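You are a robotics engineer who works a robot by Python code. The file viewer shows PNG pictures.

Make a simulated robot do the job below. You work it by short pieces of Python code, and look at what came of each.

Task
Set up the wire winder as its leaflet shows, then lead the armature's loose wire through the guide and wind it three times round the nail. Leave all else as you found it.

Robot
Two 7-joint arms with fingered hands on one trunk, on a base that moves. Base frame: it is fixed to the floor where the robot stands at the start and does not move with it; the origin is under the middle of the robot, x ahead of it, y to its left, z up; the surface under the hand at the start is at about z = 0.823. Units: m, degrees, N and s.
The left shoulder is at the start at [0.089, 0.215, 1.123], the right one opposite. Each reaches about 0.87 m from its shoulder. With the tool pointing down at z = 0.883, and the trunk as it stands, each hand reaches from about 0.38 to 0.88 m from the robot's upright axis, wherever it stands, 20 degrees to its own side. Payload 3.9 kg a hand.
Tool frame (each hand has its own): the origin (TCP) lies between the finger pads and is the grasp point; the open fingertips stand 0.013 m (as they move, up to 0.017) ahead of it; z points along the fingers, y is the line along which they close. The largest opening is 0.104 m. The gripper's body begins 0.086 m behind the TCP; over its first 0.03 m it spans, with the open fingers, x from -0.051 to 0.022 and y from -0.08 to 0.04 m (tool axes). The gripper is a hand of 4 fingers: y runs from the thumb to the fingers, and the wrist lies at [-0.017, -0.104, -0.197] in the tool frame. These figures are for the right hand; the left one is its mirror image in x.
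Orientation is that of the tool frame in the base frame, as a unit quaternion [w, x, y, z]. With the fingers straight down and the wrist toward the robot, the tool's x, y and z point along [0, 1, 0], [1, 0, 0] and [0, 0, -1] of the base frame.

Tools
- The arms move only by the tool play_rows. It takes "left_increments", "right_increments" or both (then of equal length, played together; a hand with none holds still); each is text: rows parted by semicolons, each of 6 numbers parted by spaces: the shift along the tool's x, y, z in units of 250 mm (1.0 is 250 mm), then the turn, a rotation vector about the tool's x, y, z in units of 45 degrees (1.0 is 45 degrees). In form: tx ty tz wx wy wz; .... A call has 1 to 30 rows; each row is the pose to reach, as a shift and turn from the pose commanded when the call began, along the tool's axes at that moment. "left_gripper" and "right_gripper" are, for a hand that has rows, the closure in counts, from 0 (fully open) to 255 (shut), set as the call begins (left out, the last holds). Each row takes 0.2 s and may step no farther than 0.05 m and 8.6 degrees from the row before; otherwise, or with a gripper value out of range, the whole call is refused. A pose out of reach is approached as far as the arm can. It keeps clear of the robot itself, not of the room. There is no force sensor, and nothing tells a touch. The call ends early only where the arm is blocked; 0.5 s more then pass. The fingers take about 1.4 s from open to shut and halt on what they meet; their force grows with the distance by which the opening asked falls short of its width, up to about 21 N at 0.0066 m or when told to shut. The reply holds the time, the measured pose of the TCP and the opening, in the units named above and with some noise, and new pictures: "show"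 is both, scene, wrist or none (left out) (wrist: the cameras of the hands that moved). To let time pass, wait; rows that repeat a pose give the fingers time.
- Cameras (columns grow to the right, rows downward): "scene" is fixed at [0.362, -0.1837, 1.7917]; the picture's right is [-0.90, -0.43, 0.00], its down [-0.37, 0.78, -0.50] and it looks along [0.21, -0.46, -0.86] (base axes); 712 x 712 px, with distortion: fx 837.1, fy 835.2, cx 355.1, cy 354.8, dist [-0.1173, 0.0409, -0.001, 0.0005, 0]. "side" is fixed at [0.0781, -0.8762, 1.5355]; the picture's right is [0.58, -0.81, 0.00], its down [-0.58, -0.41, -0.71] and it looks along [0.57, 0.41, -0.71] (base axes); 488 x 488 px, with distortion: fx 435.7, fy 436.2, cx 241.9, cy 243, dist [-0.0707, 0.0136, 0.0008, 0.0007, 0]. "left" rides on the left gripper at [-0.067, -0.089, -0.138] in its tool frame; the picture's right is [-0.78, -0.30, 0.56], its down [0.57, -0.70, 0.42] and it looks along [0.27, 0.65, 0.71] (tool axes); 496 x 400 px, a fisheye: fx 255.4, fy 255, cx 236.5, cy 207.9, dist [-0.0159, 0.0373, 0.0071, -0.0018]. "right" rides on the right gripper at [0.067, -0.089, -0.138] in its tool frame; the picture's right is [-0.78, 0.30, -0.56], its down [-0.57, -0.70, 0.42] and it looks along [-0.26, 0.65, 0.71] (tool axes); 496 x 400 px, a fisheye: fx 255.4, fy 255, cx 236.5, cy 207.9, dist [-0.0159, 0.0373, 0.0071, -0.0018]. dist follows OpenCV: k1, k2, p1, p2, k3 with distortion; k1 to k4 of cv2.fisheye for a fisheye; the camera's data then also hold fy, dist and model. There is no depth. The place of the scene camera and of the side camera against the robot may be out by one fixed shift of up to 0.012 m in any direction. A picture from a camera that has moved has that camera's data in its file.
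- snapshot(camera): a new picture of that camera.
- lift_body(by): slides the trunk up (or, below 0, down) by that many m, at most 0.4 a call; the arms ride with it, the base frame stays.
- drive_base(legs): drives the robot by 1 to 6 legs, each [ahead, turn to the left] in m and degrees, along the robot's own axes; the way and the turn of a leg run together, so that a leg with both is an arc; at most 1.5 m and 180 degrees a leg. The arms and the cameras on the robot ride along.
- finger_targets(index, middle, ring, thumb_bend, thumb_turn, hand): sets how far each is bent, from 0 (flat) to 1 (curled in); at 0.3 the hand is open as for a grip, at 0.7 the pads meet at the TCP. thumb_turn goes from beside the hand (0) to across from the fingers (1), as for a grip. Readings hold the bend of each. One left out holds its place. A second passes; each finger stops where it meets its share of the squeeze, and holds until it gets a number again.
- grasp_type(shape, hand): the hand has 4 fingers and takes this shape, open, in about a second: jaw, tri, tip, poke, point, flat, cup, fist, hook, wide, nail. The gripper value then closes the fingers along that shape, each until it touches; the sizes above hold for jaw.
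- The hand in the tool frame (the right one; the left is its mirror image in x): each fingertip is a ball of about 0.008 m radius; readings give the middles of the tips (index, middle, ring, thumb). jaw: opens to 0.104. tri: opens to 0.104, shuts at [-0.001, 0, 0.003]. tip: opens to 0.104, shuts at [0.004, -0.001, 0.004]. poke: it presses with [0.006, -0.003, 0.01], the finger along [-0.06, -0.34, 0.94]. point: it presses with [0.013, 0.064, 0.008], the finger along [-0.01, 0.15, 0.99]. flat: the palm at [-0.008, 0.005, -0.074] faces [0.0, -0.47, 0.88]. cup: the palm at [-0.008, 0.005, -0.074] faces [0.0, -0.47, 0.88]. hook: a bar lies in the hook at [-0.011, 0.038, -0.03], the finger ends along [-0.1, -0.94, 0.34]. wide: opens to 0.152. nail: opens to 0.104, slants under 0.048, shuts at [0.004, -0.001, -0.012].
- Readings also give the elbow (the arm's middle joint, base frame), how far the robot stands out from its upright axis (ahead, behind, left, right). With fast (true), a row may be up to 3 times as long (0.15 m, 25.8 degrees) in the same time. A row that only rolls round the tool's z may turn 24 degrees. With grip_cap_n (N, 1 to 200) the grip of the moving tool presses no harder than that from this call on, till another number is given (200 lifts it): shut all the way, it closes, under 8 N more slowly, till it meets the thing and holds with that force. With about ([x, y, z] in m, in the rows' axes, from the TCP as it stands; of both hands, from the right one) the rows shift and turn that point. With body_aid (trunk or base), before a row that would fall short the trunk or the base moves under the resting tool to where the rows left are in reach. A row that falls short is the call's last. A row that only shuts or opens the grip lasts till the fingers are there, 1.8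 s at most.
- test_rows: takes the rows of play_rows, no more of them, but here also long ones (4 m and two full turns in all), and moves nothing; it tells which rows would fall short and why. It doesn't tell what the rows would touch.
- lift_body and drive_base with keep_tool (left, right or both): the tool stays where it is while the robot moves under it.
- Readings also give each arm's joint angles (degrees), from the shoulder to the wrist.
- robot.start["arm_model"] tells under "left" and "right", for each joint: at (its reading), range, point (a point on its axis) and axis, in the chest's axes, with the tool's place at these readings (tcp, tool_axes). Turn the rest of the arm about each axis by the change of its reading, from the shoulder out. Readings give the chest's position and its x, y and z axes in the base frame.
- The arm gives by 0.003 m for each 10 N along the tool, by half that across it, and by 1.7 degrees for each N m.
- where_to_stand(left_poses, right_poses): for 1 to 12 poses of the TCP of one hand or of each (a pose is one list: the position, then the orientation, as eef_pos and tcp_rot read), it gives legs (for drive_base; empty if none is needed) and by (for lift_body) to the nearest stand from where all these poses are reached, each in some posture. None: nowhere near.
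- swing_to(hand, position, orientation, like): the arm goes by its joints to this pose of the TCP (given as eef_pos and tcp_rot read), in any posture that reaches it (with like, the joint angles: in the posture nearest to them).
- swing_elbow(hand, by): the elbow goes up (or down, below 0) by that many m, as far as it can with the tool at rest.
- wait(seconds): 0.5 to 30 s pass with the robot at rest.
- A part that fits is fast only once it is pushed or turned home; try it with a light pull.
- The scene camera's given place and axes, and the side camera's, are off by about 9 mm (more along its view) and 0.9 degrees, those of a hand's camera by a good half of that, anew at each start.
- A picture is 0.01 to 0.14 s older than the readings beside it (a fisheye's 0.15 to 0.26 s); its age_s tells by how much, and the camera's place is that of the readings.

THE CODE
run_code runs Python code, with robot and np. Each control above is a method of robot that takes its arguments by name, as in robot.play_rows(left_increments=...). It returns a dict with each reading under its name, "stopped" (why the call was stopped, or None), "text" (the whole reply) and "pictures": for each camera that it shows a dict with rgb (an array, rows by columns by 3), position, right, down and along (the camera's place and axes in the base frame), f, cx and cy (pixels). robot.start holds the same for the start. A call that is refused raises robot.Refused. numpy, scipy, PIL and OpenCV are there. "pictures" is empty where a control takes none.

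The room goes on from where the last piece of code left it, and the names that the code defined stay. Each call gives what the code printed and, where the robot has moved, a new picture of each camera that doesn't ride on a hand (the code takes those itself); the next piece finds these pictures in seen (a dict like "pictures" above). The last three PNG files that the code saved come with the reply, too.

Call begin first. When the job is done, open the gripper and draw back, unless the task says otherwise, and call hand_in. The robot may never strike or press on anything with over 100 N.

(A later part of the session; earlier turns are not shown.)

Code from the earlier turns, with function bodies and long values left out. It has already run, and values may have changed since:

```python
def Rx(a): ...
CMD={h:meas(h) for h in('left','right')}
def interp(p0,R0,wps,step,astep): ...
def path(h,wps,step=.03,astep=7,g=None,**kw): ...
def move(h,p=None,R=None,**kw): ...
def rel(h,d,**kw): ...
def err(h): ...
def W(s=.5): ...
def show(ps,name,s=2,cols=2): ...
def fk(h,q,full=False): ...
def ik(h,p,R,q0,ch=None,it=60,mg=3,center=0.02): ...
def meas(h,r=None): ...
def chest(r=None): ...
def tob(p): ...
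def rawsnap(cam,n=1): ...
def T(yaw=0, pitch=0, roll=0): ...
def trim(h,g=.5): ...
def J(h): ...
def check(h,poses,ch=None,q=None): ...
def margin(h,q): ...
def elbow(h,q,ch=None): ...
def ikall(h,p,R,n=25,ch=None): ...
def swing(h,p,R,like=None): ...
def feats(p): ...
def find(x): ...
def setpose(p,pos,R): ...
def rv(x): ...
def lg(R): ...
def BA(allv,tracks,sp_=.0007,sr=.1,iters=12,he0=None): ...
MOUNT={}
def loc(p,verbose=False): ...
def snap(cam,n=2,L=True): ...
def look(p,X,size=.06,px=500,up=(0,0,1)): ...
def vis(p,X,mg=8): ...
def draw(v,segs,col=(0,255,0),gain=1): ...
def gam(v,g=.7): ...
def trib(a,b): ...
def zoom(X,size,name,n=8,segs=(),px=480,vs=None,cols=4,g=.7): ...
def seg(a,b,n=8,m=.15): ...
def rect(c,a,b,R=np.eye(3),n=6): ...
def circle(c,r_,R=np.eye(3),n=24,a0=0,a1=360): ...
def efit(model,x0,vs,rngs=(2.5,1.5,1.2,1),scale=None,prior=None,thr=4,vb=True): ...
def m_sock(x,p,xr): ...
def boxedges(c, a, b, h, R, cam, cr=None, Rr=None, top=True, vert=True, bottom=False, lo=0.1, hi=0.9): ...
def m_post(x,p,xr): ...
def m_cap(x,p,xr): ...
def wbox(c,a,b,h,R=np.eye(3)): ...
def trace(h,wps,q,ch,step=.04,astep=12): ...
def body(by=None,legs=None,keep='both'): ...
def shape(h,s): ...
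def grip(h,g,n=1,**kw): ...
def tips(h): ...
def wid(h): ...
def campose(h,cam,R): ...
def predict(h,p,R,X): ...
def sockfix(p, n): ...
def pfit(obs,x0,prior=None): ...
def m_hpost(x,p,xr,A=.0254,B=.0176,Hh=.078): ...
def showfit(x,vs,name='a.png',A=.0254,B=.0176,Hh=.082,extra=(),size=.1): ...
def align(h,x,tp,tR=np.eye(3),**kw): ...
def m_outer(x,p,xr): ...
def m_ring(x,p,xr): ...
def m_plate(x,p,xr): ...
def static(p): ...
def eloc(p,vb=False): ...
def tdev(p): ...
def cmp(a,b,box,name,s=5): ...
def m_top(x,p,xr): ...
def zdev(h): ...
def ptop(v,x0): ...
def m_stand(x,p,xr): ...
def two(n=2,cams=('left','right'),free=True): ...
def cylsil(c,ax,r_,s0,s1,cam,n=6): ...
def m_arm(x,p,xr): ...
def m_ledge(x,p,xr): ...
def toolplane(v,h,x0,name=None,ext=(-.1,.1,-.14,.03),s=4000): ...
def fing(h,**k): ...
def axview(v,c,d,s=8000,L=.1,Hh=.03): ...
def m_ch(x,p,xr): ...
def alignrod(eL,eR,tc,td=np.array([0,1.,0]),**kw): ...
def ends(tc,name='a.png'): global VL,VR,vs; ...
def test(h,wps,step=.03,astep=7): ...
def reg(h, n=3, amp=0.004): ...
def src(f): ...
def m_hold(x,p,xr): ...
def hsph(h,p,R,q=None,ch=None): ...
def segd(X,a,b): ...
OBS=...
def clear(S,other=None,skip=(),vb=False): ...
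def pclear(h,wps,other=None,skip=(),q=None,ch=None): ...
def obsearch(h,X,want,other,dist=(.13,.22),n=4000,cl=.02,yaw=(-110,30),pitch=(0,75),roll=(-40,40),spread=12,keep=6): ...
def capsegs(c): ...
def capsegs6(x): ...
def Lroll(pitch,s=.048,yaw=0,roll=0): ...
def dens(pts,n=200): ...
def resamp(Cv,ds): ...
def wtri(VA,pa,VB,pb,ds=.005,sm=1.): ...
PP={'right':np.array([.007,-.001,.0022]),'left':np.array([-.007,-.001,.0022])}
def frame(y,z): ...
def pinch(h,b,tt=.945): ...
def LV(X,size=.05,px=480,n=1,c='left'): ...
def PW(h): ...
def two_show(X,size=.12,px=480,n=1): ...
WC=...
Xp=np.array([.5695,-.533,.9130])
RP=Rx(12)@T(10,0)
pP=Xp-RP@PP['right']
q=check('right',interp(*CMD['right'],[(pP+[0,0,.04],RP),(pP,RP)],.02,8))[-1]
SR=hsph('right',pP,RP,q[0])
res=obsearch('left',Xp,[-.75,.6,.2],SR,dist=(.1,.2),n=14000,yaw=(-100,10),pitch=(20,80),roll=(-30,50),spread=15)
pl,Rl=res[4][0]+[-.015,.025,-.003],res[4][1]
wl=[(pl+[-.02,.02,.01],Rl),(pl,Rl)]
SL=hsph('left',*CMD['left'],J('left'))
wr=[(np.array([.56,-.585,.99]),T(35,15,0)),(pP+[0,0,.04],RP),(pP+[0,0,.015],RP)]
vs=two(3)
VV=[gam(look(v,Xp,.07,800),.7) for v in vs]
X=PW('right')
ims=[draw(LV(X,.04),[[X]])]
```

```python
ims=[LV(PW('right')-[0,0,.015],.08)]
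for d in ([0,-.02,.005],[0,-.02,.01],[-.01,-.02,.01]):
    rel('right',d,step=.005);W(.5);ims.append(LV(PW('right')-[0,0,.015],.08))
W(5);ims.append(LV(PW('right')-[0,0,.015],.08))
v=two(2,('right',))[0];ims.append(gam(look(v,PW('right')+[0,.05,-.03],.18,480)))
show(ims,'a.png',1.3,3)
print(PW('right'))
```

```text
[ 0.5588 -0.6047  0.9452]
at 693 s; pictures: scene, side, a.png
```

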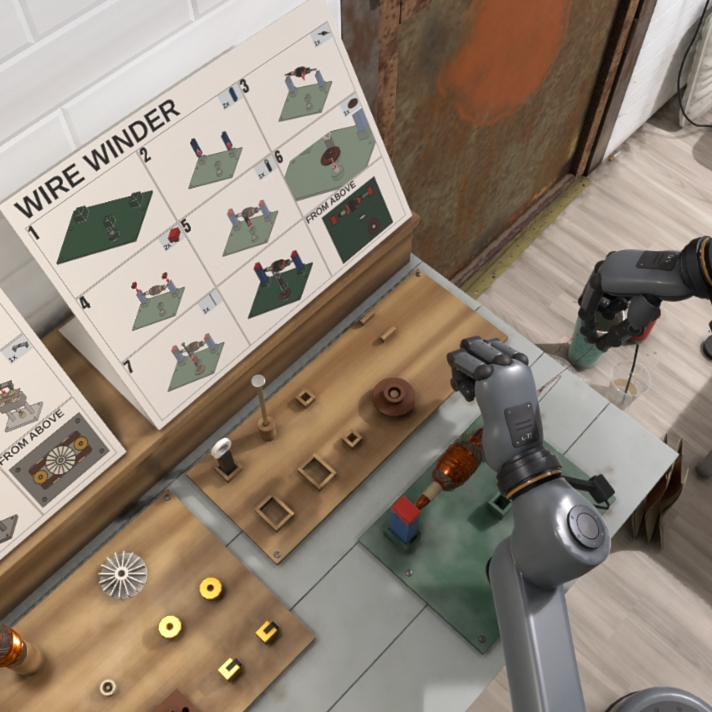

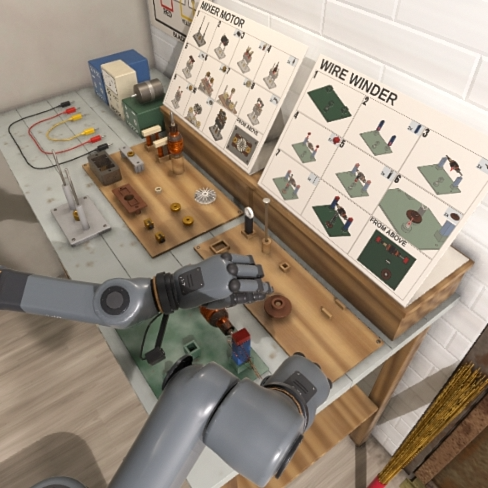

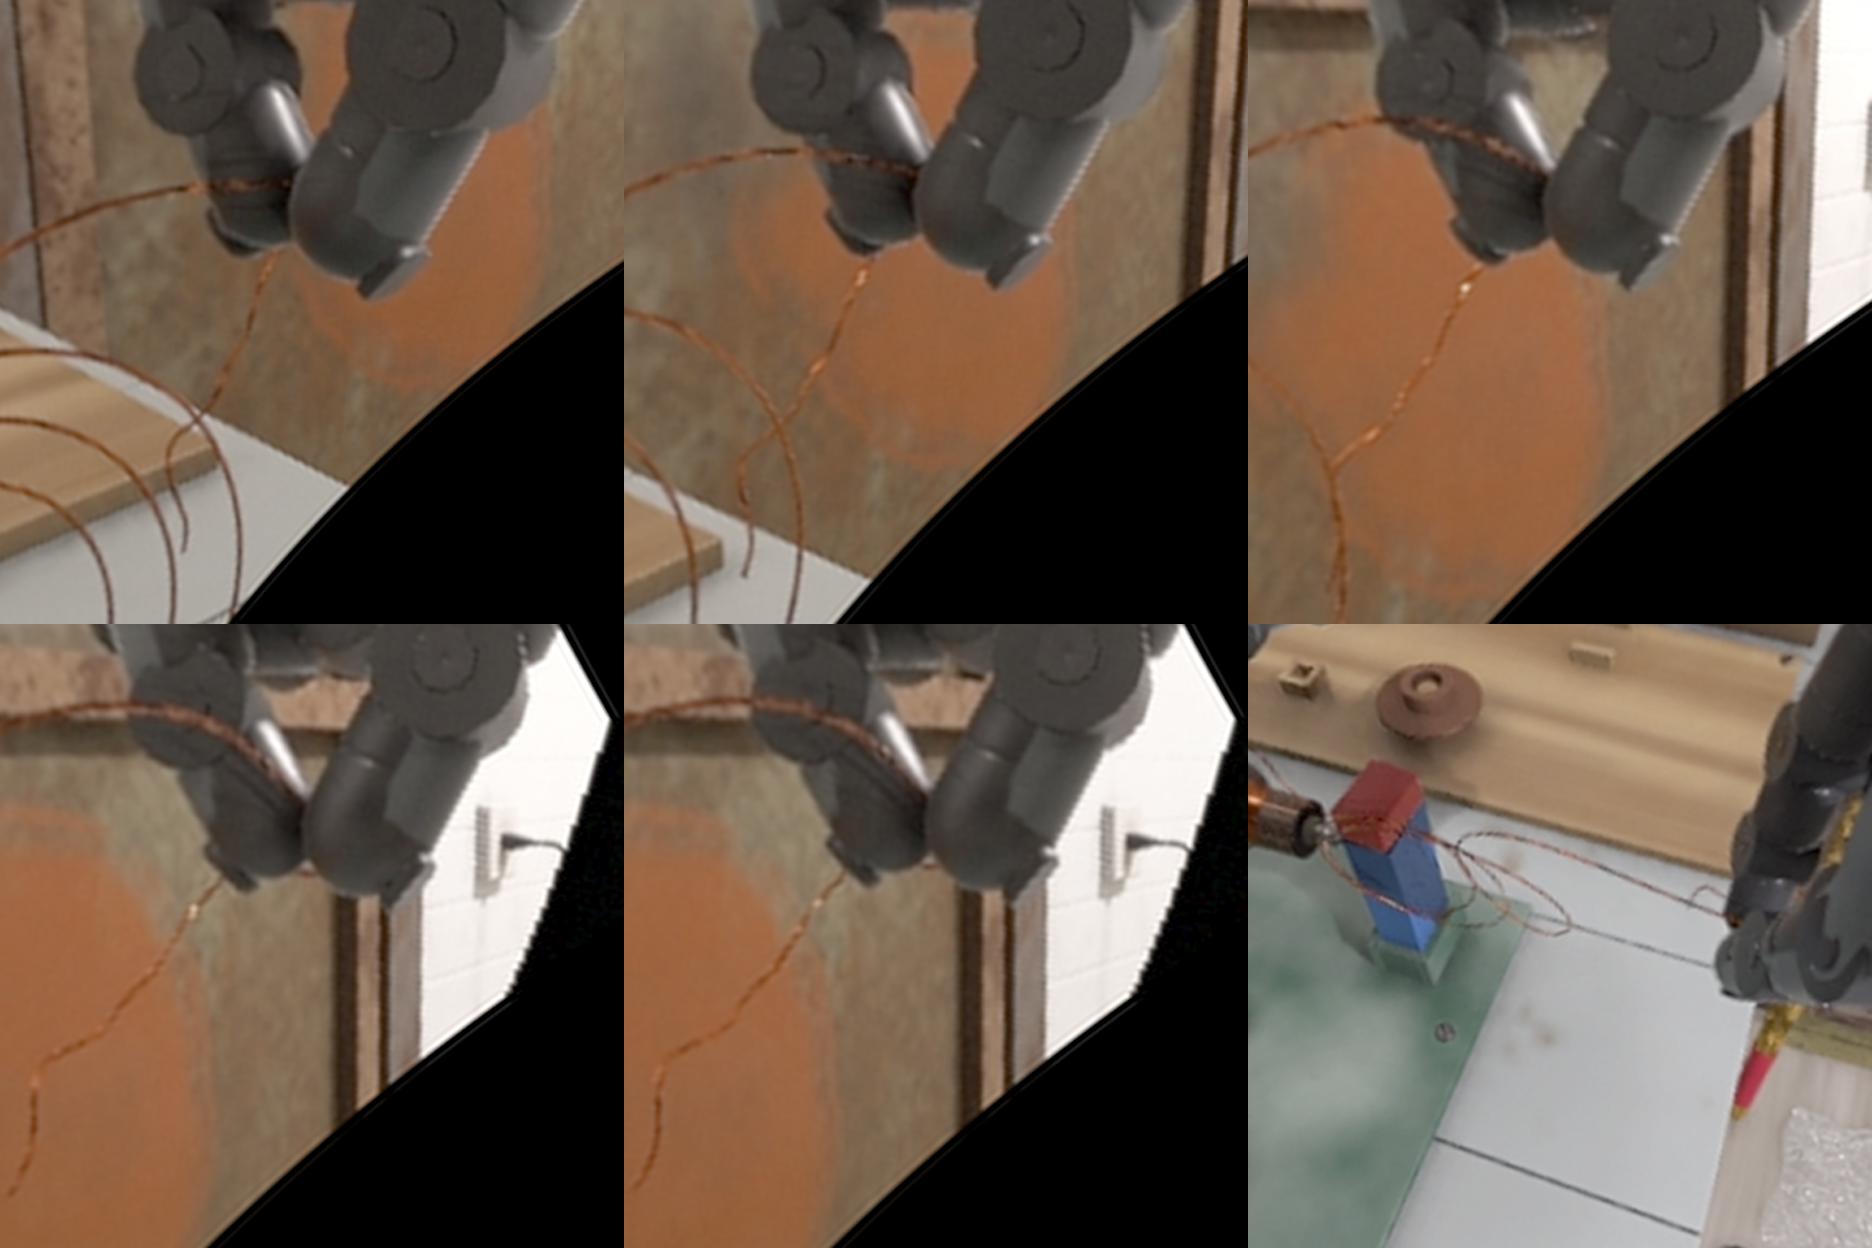

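```python
SR=hsph('right',*CMD['right'],J('right'))
pl,Rl=np.array([.585,-.465,.975]),T(-22,50,15)
print(predict('left',pl,Rl,[.565,-.54,.91]),pclear('left',[(pl,Rl)],SR))
path('left',[(np.array([.6,-.455,.985]),T(-30,52,20)),(pl,Rl)],step=.015);W(.5)
va=two(3,('left',))[0];vr=two(3,('right',))[0]
Xw=np.array([.565,-.535,.905])
VV=[gam(look(v,Xw,.19,990),.7) for v in (va,vr)]
show(VV,'a.png',1,2)
```

```text
[391.5416 244.0701] (np.float64(0.026), 'postR', 'margin', 33, 'err', np.float64(0.0), array([ 17.,  10., -49.,  91., -65., -43.,  73.]))
at 695 s; pictures: scene, side, a.png
```

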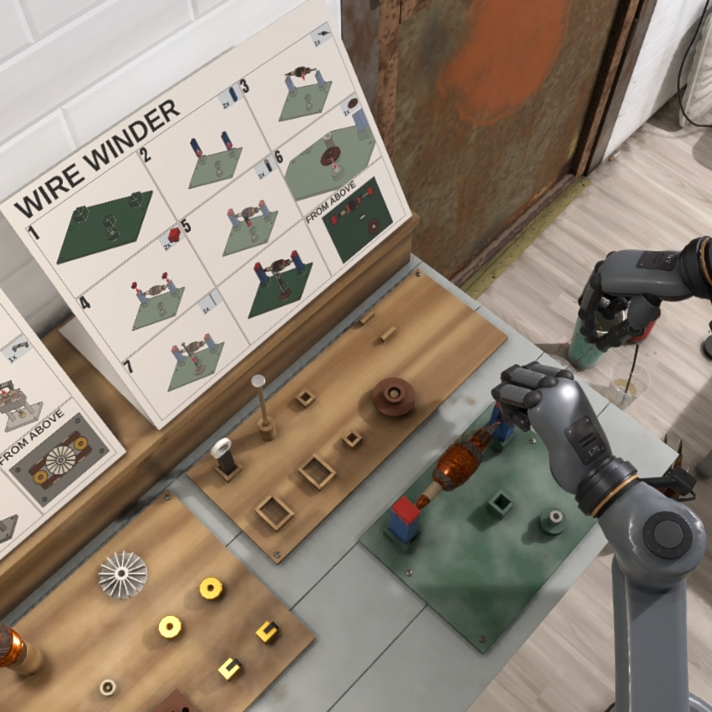

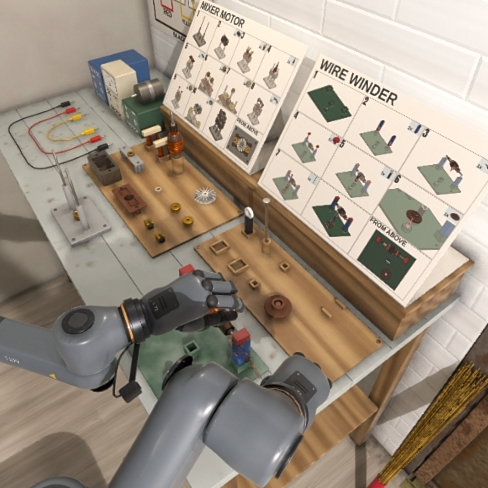

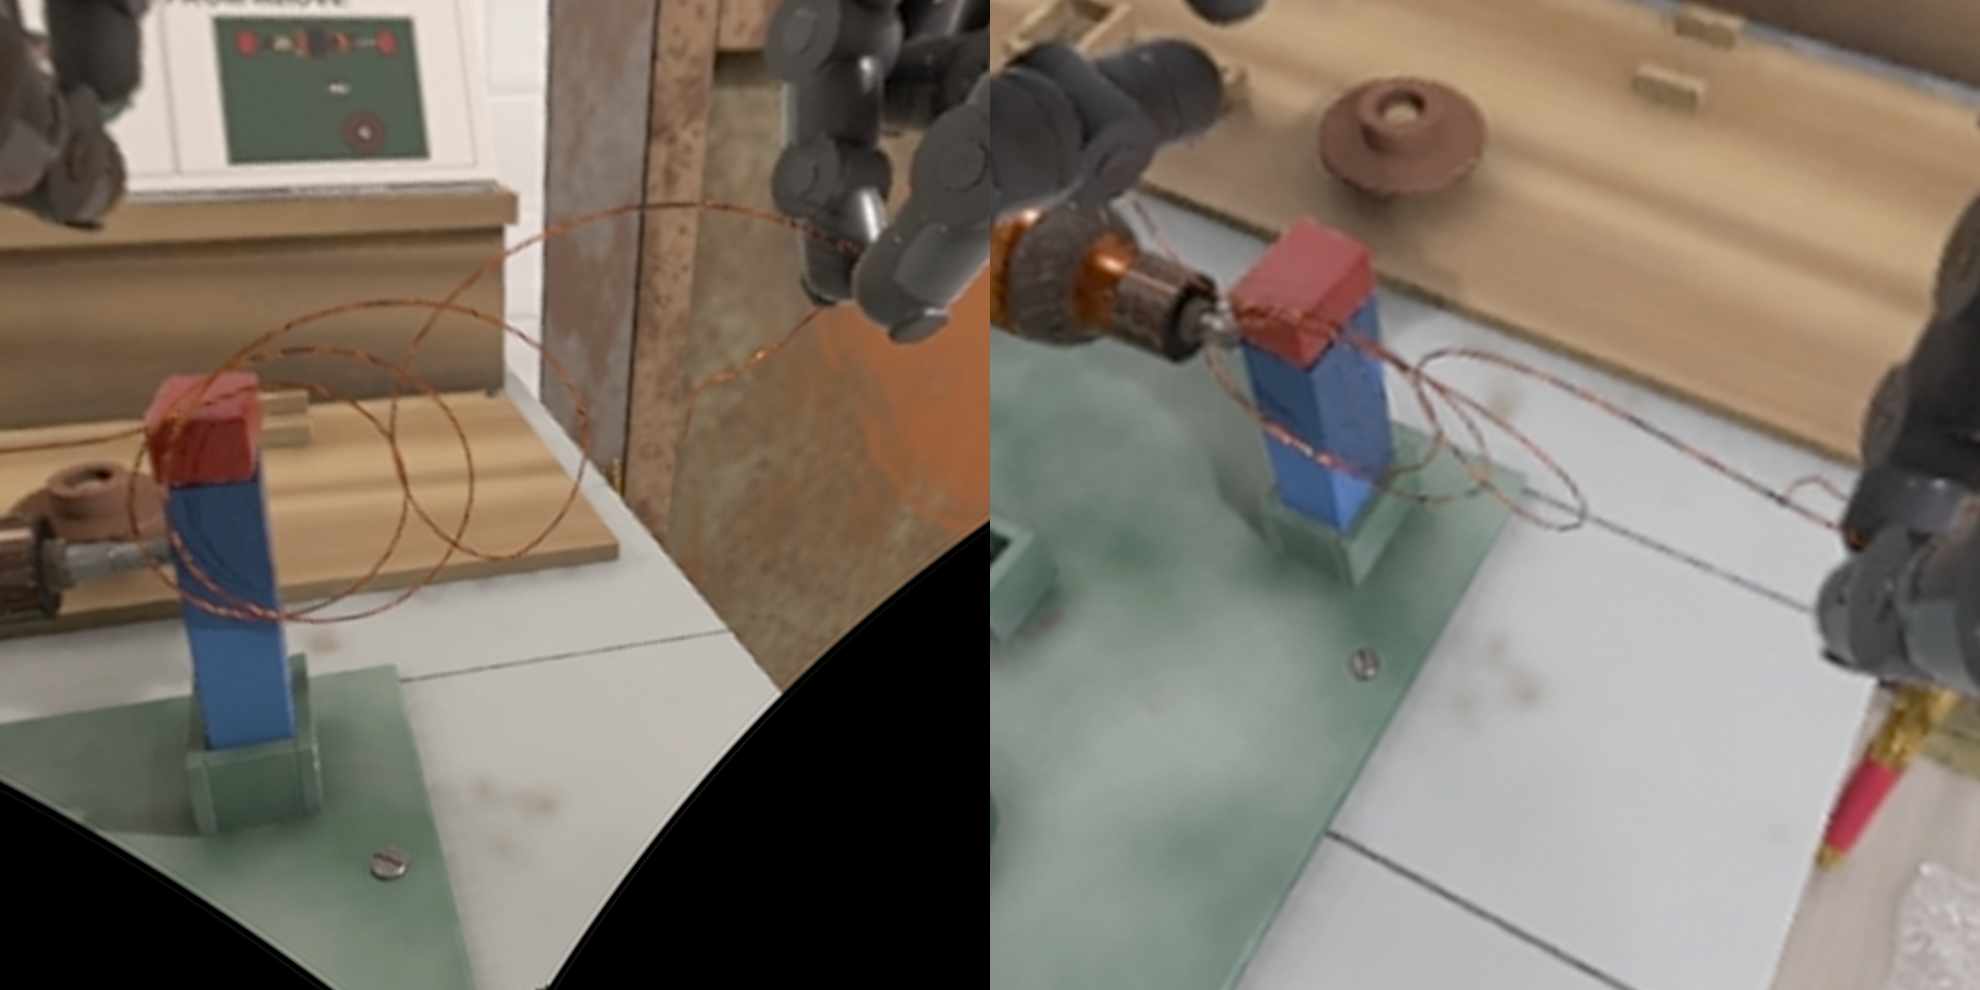

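```python
def at(h,X,R): return (np.array(X,float)-R@PP[h],R)
wr=[at('right',[.60,-.595,.945],Rx(8)@T(30,0)),at('right',[.64,-.575,.945],T(55,3))]
print(pclear('right',wr+[at('right',[.72,-.55,.945],T(75,8))],hsph('left',*CMD['left'],J('left'))))
ims=[]
for w in wr:
    path('right',[w],step=.008,astep=4);W(.5);vs=two(2)
    Xw=np.array([.585,-.535,.915]);ims+=[gam(look(v,Xw,.19,800),.7) for v in vs]
show(ims,'a.png',1,2)
```

```text
(np.float64(0.068), 'other', 'margin', 23, 'err', np.float64(0.0156), array([ 71.,  23., -31.,  25.,  91., -74., -74.]))
at 700 s; pictures: scene, side, a.png
```

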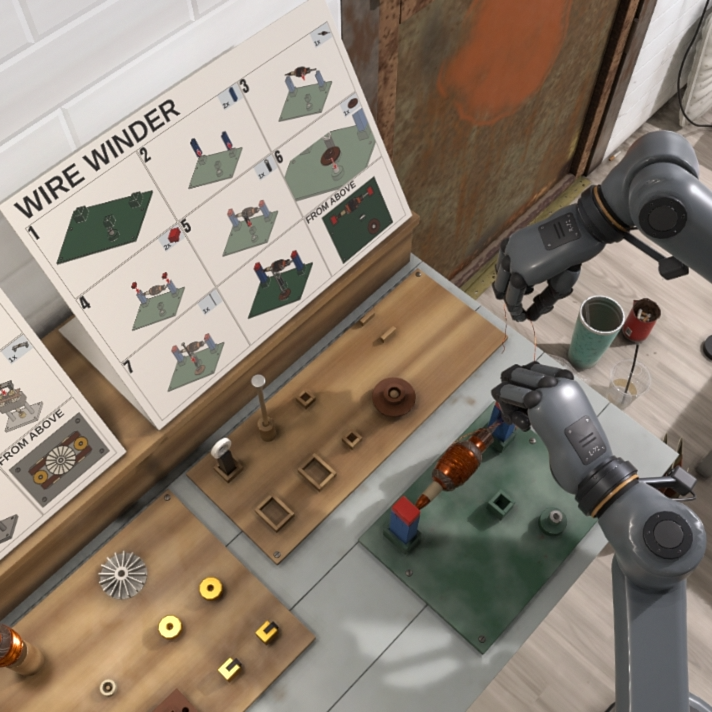

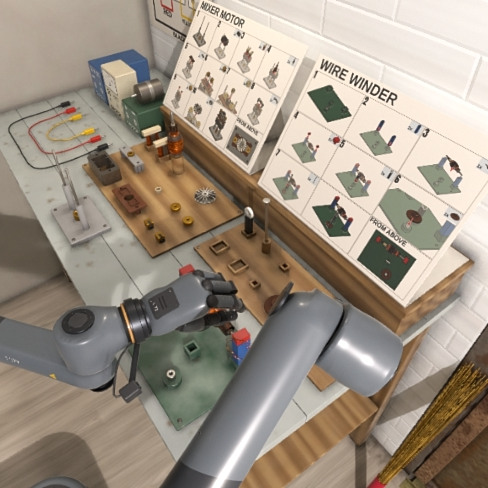

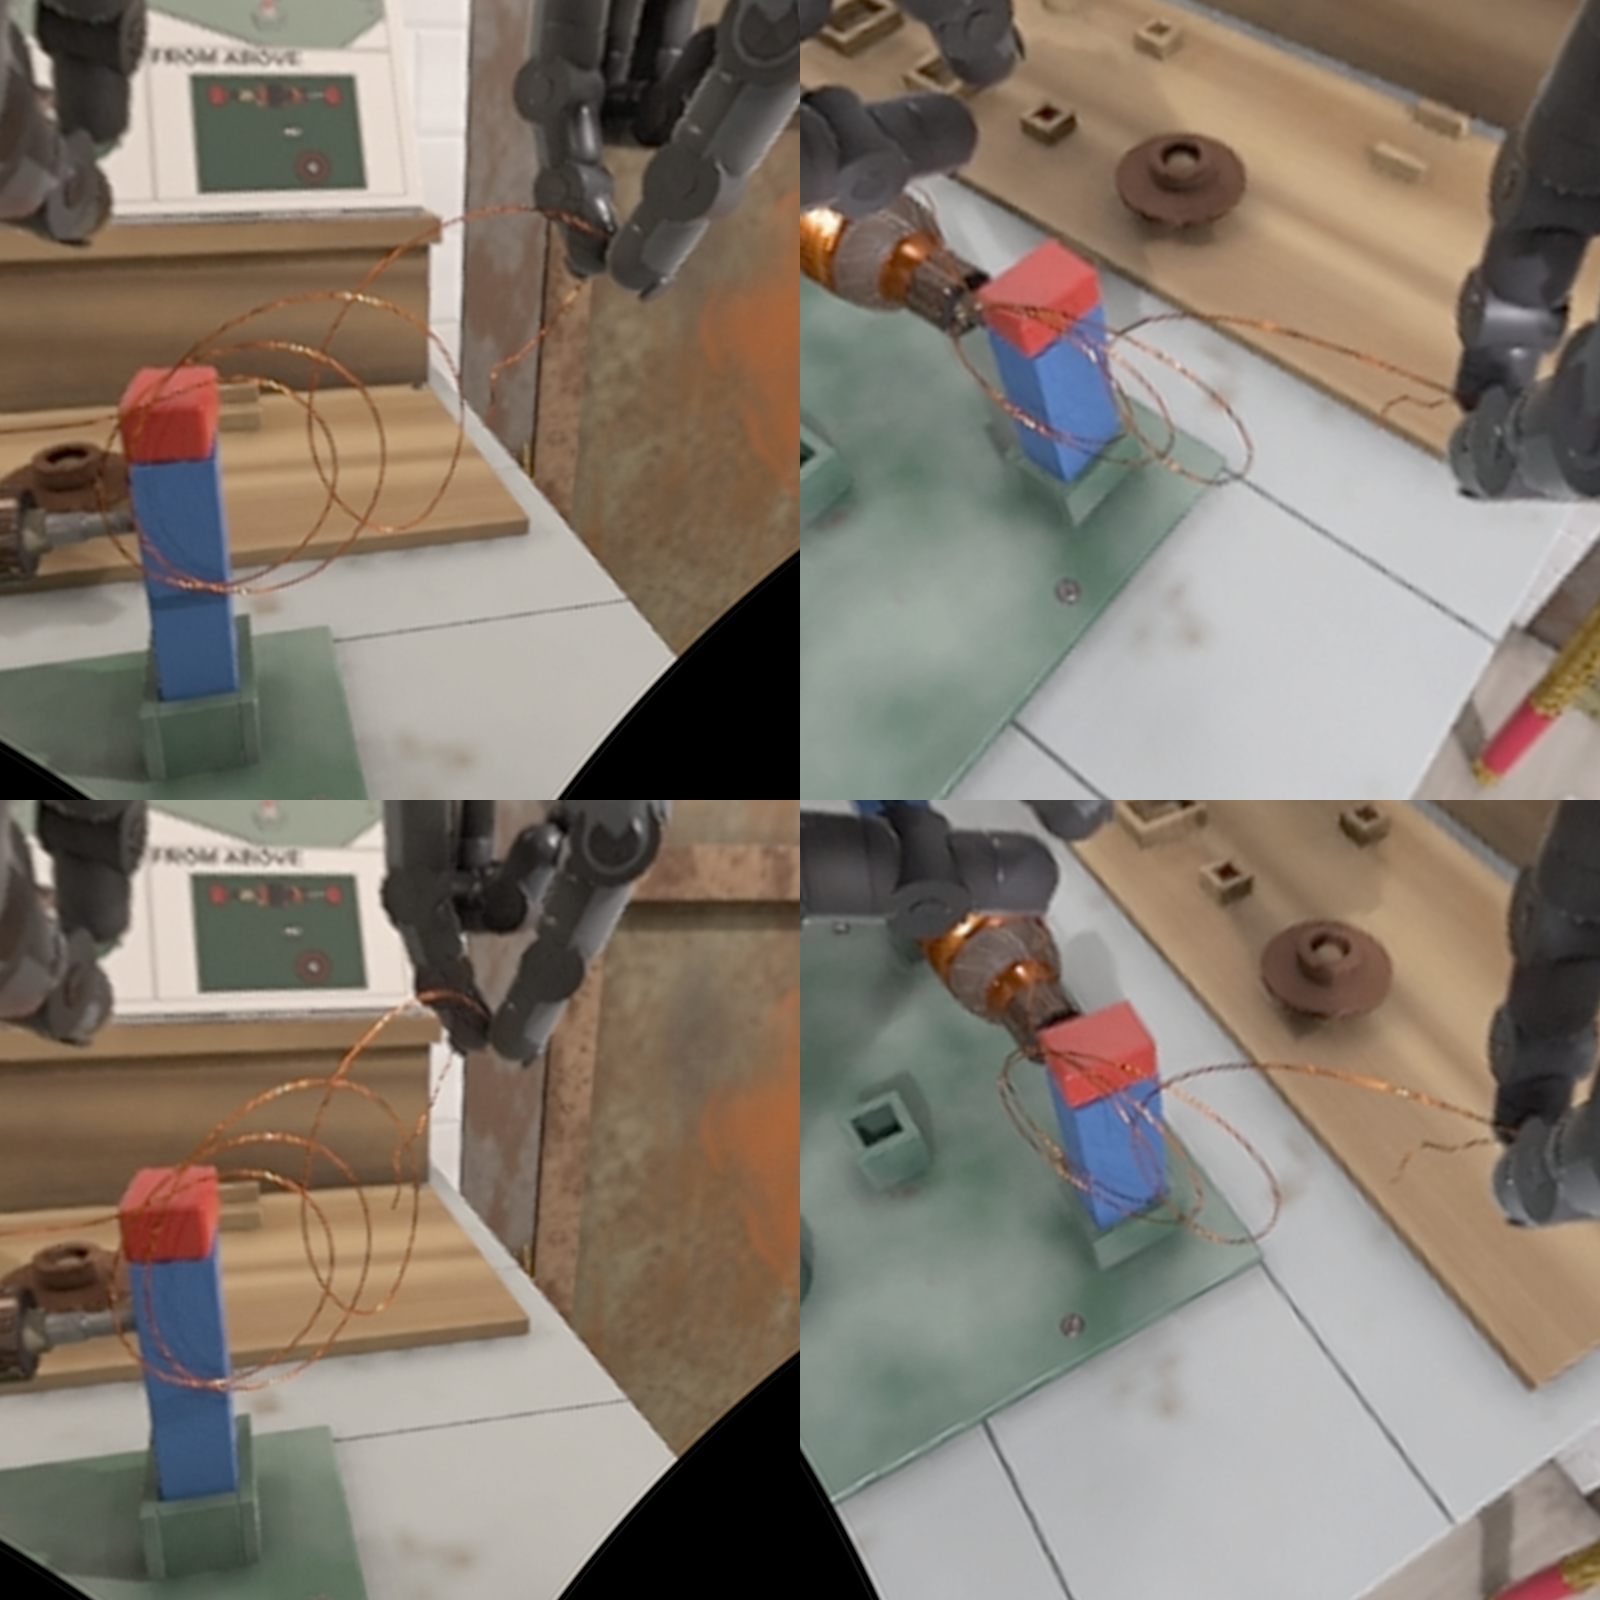

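```python
body(legs=[[.1,0]])
wr=[at('right',[.68,-.55,.945],T(70,8)),at('right',[.72,-.53,.945],T(80,10))]
print(pclear('right',wr,hsph('left',*CMD['left'],J('left'))))
ims=[]
for w in wr:
    path('right',[w],step=.008,astep=4);W(.5);vs=two(2)
    Xw=np.array([.61,-.515,.91]);ims+=[gam(look(v,Xw,.2,800),.7) for v in vs]
show(ims,'a.png',1,2)
```

```text
None [ 0.079  -0.3988  1.2387] (array([0.8, 1.3, 0.3]), array([ 0.06, -0.01,  0.04])) (array([-1. , -0.6,  0.8]), array([ 0.41, -0.07,  0.  ])) [2.8, 12.4, -55.3, 105.0, -72.5, -48.3, 70.4] [18.7, 26.5, -7.7, 109.4, 53.4, -85.4, -26.6]
(np.float64(0.069), 'other', 'margin', 35, 'err', np.float64(0.0), array([ 46.,  37., -28.,  76.,  90., -74., -55.]))
at 707 s; pictures: scene, side, a.png
```

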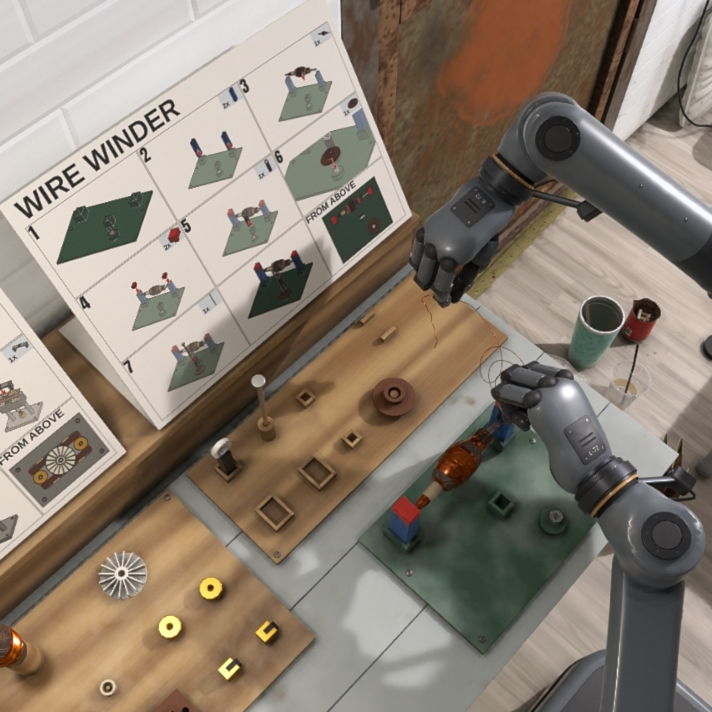

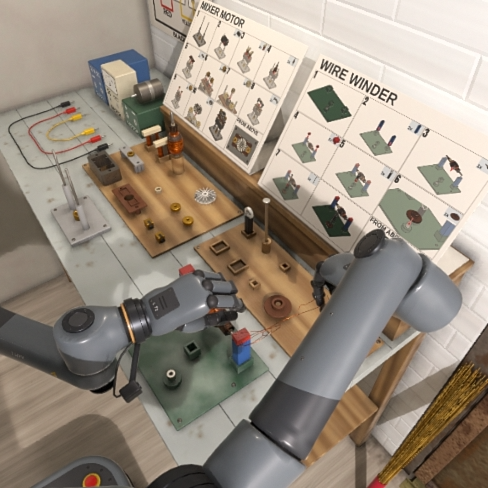

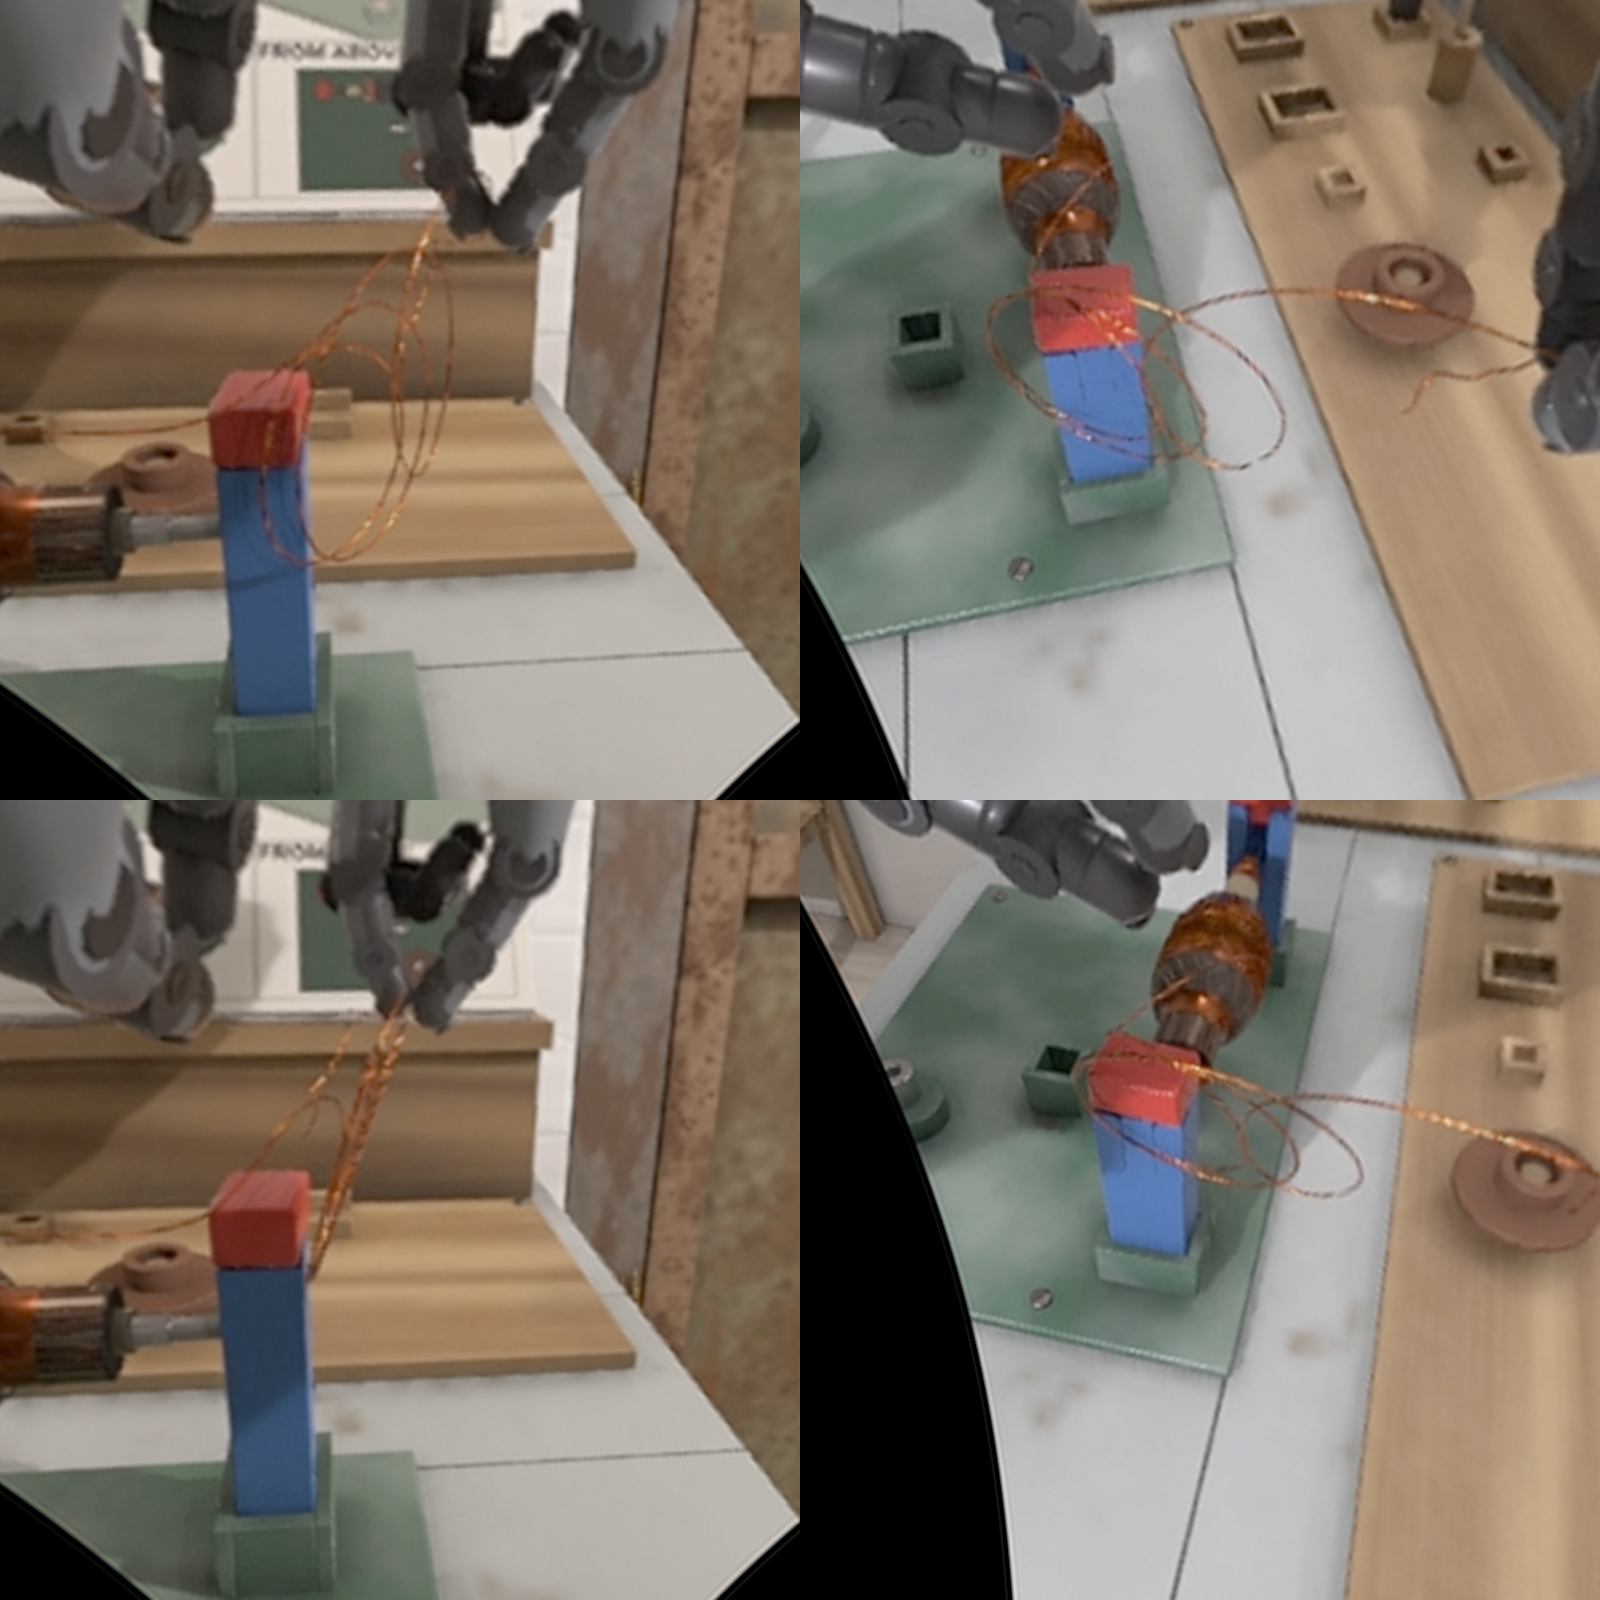

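```python
ANC=np.array([.586,-.40,.91])
aT=-np.array([-.017,-.104,-.197])+PP['right'];aT/=np.linalg.norm(aT);print(aT)
def rollplan(w,L,y0):
    w=np.array(w,float);w/=np.linalg.norm(w);X=ANC-w*L
    R0=frame(np.cross(w,np.cross(y0,w)),w)
    # tilt half way, so that the wrist's own axis is nearer to the wire
    R0=rv(np.cross(R0@aT,w)*.6)@R0
    wps=[at('right',[.66,-.57,.95],T(60,5)),at('right',[.575,-.61,.96],T(10,5,10)),at('right',X,R0)]
    q=np.array(J('right'));mm=99
    for p_,R_ in interp(*CMD['right'],wps,.02,8): q,e=ik('right',p_,R_,q,it=25);mm=min(mm,margin('right',q))
    print('start',np.round(X,3),np.round(q),round(mm),round(e,4));ax=R0@aT
    for ph in range(10,361,10):
        p_,R_=at('right',X-w*.0002*ph,rv(ax*np.radians(ph))@R0);q,e=ik('right',p_,R_,q,it=25)
        if e>.001 or margin('right',q)<4:break
        c=clear(hsph('right',p_,R_,q),None,('coil',));mm=min(mm,c[0]*1000)
    print('   ends at',ph,np.round(q),round(mm));return wps,X,R0,ax
for w in ([.35,.85,-.4],[.2,.85,-.5],[.5,.7,-.5],[.3,.6,-.75]):
    rollplan(w,.24,[1,0,0])
```

```text
[0.1064 0.4567 0.8832]
start [ 0.502 -0.603  1.006] [-29.  40.  12. 139.  83. -47.  31.] 5 0.0
   ends at 180 [-46.  78.  27. 132. 154. -44. 169.] 5
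start [ 0.538 -0.603  1.029] [-15.  50.  10. 132.  88. -55.  36.] 9 0.0
   ends at 170 [-29.  90.  20. 124. 154. -51. 169.] 9
start [ 0.465 -0.569  1.031] [-52.  79.   6. 141. -41.  -6. 156.] 3 0.0
   ends at 10 [-55.  81.   8. 141. -41.  -6. 167.] 3
start [ 0.514 -0.543  1.089] [  13.  -20.    6.  141.   11. -112.   15.] 3 0.0323
   ends at 10 [  12.  -20.    5.  141.    9. -112.   24.] 3
at 707 s; pictures: none, as the robot has not moved
```

```python
pl,Rl=np.array([.545,-.385,1.0]),T(-22,50,22)
print(predict('left',pl,Rl,[.54,-.52,.94]))
move('left',CMD['left'][0]+[-.01,.04,.02],step=.015)
path('right',[at('right',[.66,-.57,.95],T(60,5))],step=.01,astep=4)
body(legs=[[-.1,0]])
move('left',pl,Rl,step=.015)
w=np.array([.35,.85,-.4]);w/=np.linalg.norm(w)
wps,X,R0,ax=rollplan(w,.25,[1,0,0])
path('right',wps[1:],step=.01,astep=4);W(.5)
print(J('right'))
vs=two(2);Xw=(X+ANC)/2+[-.02,-.02,-.01]
show([gam(look(v,Xw,.24,900),.7) for v in vs],'a.png',1,2)
```

```text
[430.8563 158.3048]
None [-0.0211 -0.3993  1.238 ] (array([ 1.1,  1. , -0.4]), array([-0.02,  0.06, -0.  ])) (array([ 0.2, -1.3, -0.8]), array([ 0.27, -0.01, -0.22])) [11.8, 13.6, -45.3, 100.0, -60.1, -41.5, 66.5] [41.9, 25.1, -10.7, 74.5, 61.1, -79.2, -41.2]
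start [ 0.499 -0.612  1.01 ] [ -9.  42.   5. 123.  80. -49.  35.] 21 0.0
   ends at 180 [-10.  87.  -3. 116. 161. -43. 169.] 21
[-2.6, 11.7, 16.6, 123.3, 65.2, -74.9, 27.0]
at 720 s; pictures: scene, side, a.png
```

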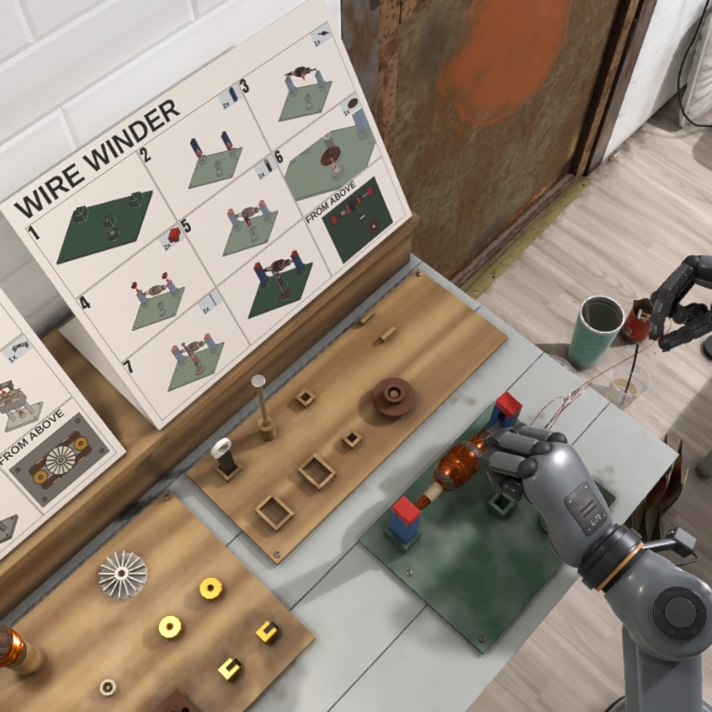

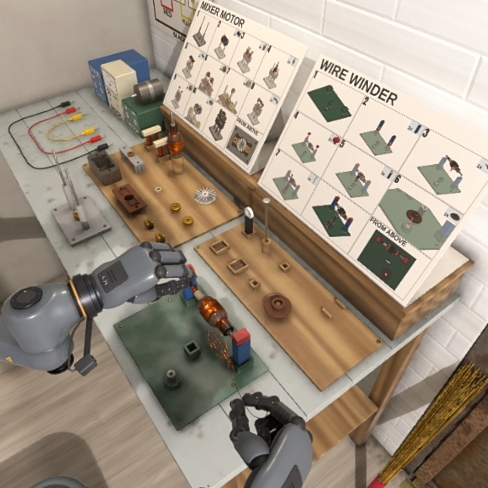

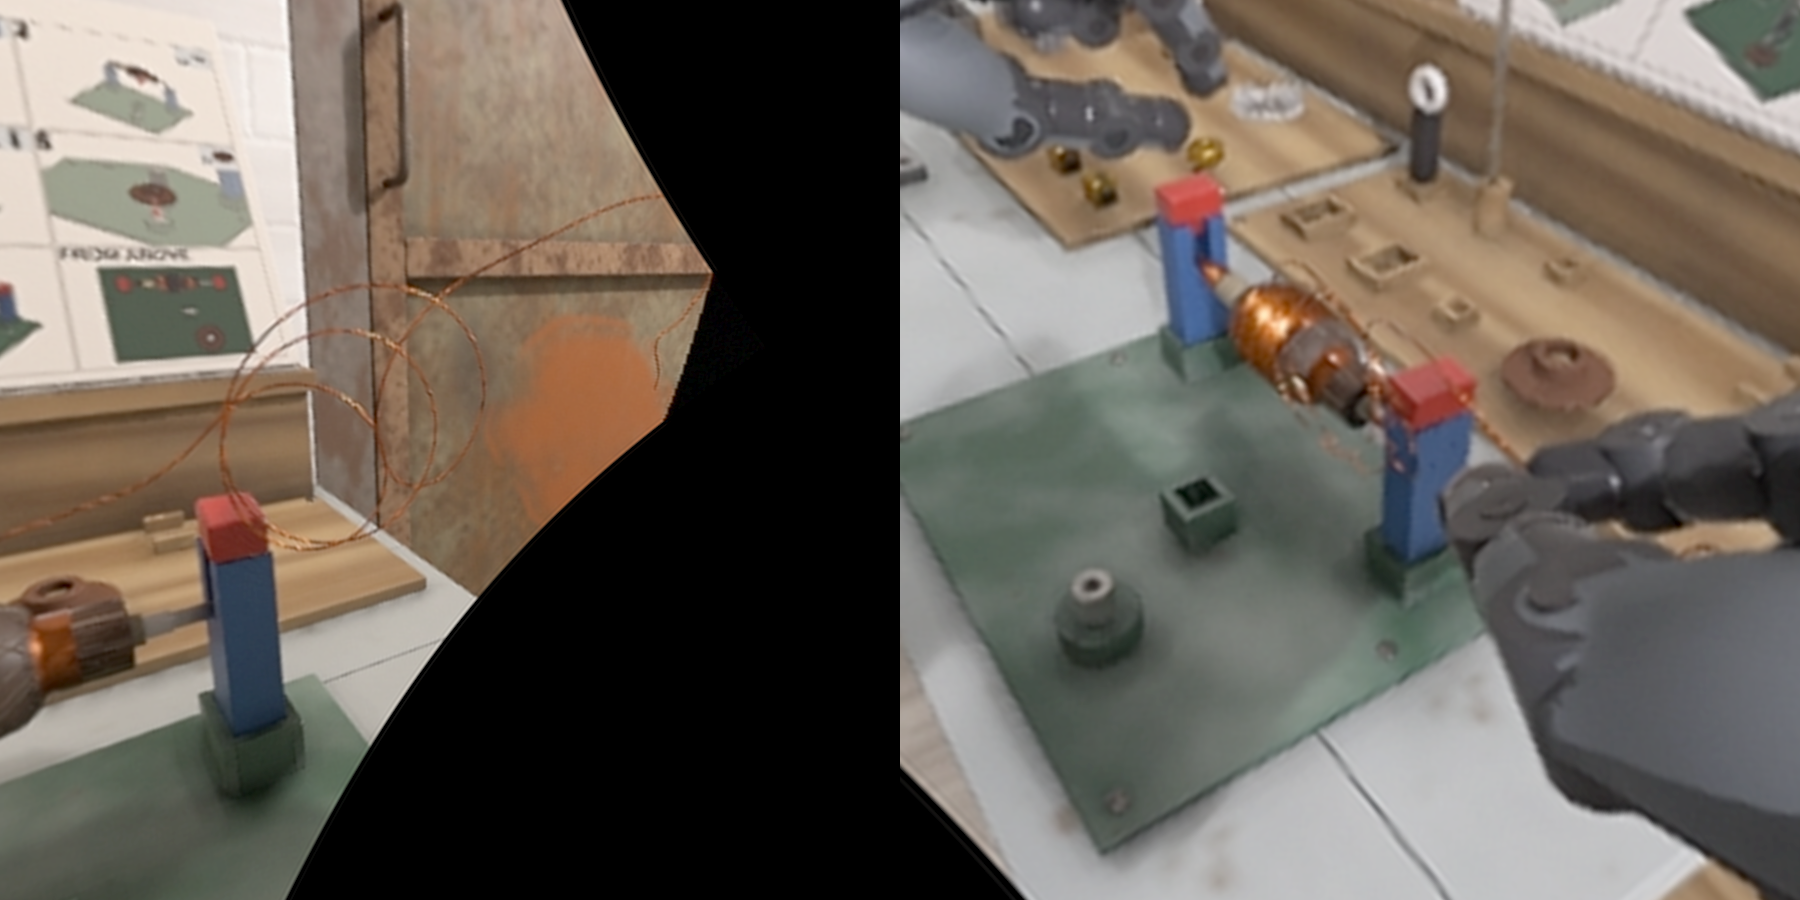

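```python
cam=CMD['left'][0]+CMD['left'][1]@MOUNT['left'][0]
Rl=T(-40,52,18);pl=campose('left',cam+[-.02,-.005,0],Rl);print(pl,predict('left',pl,Rl,[X,ANC,Xw]),pclear('left',[(pl,Rl)]))
move('left',pl,Rl,step=.015)
Xw=(X+ANC)/2+[-.02,-.04,.01]
ims=[LV(Xw,.2,640)]
for ph in (40,80,120):
    path('right',[at('right',X,rv(ax*np.radians(a))@R0) for a in range(ph-35,ph+1,5)],astep=6);W(.5)
    ims.append(LV(Xw,.2,640));print(J('right'))
show(ims,'a.png',1.3,2)
```

```text
[ 0.5318 -0.4523  1.0002] [[370.879   91.203 ]
 [264.8023 365.6332]
 [360.1706 225.4972]] (np.float64(0.069), 'postR', 'margin', 36, 'err', np.float64(0.0), array([ 11.,  24., -49., 107., -59., -30.,  70.]))
[-2.6, 12.3, 16.1, 123.0, 64.1, -81.7, 66.3]
[-2.6, 12.4, 16.7, 123.5, 68.0, -89.4, 105.5]
[-2.8, 13.2, 17.8, 123.7, 76.7, -92.6, 144.8]
at 730 s; pictures: scene, side, a.png
```

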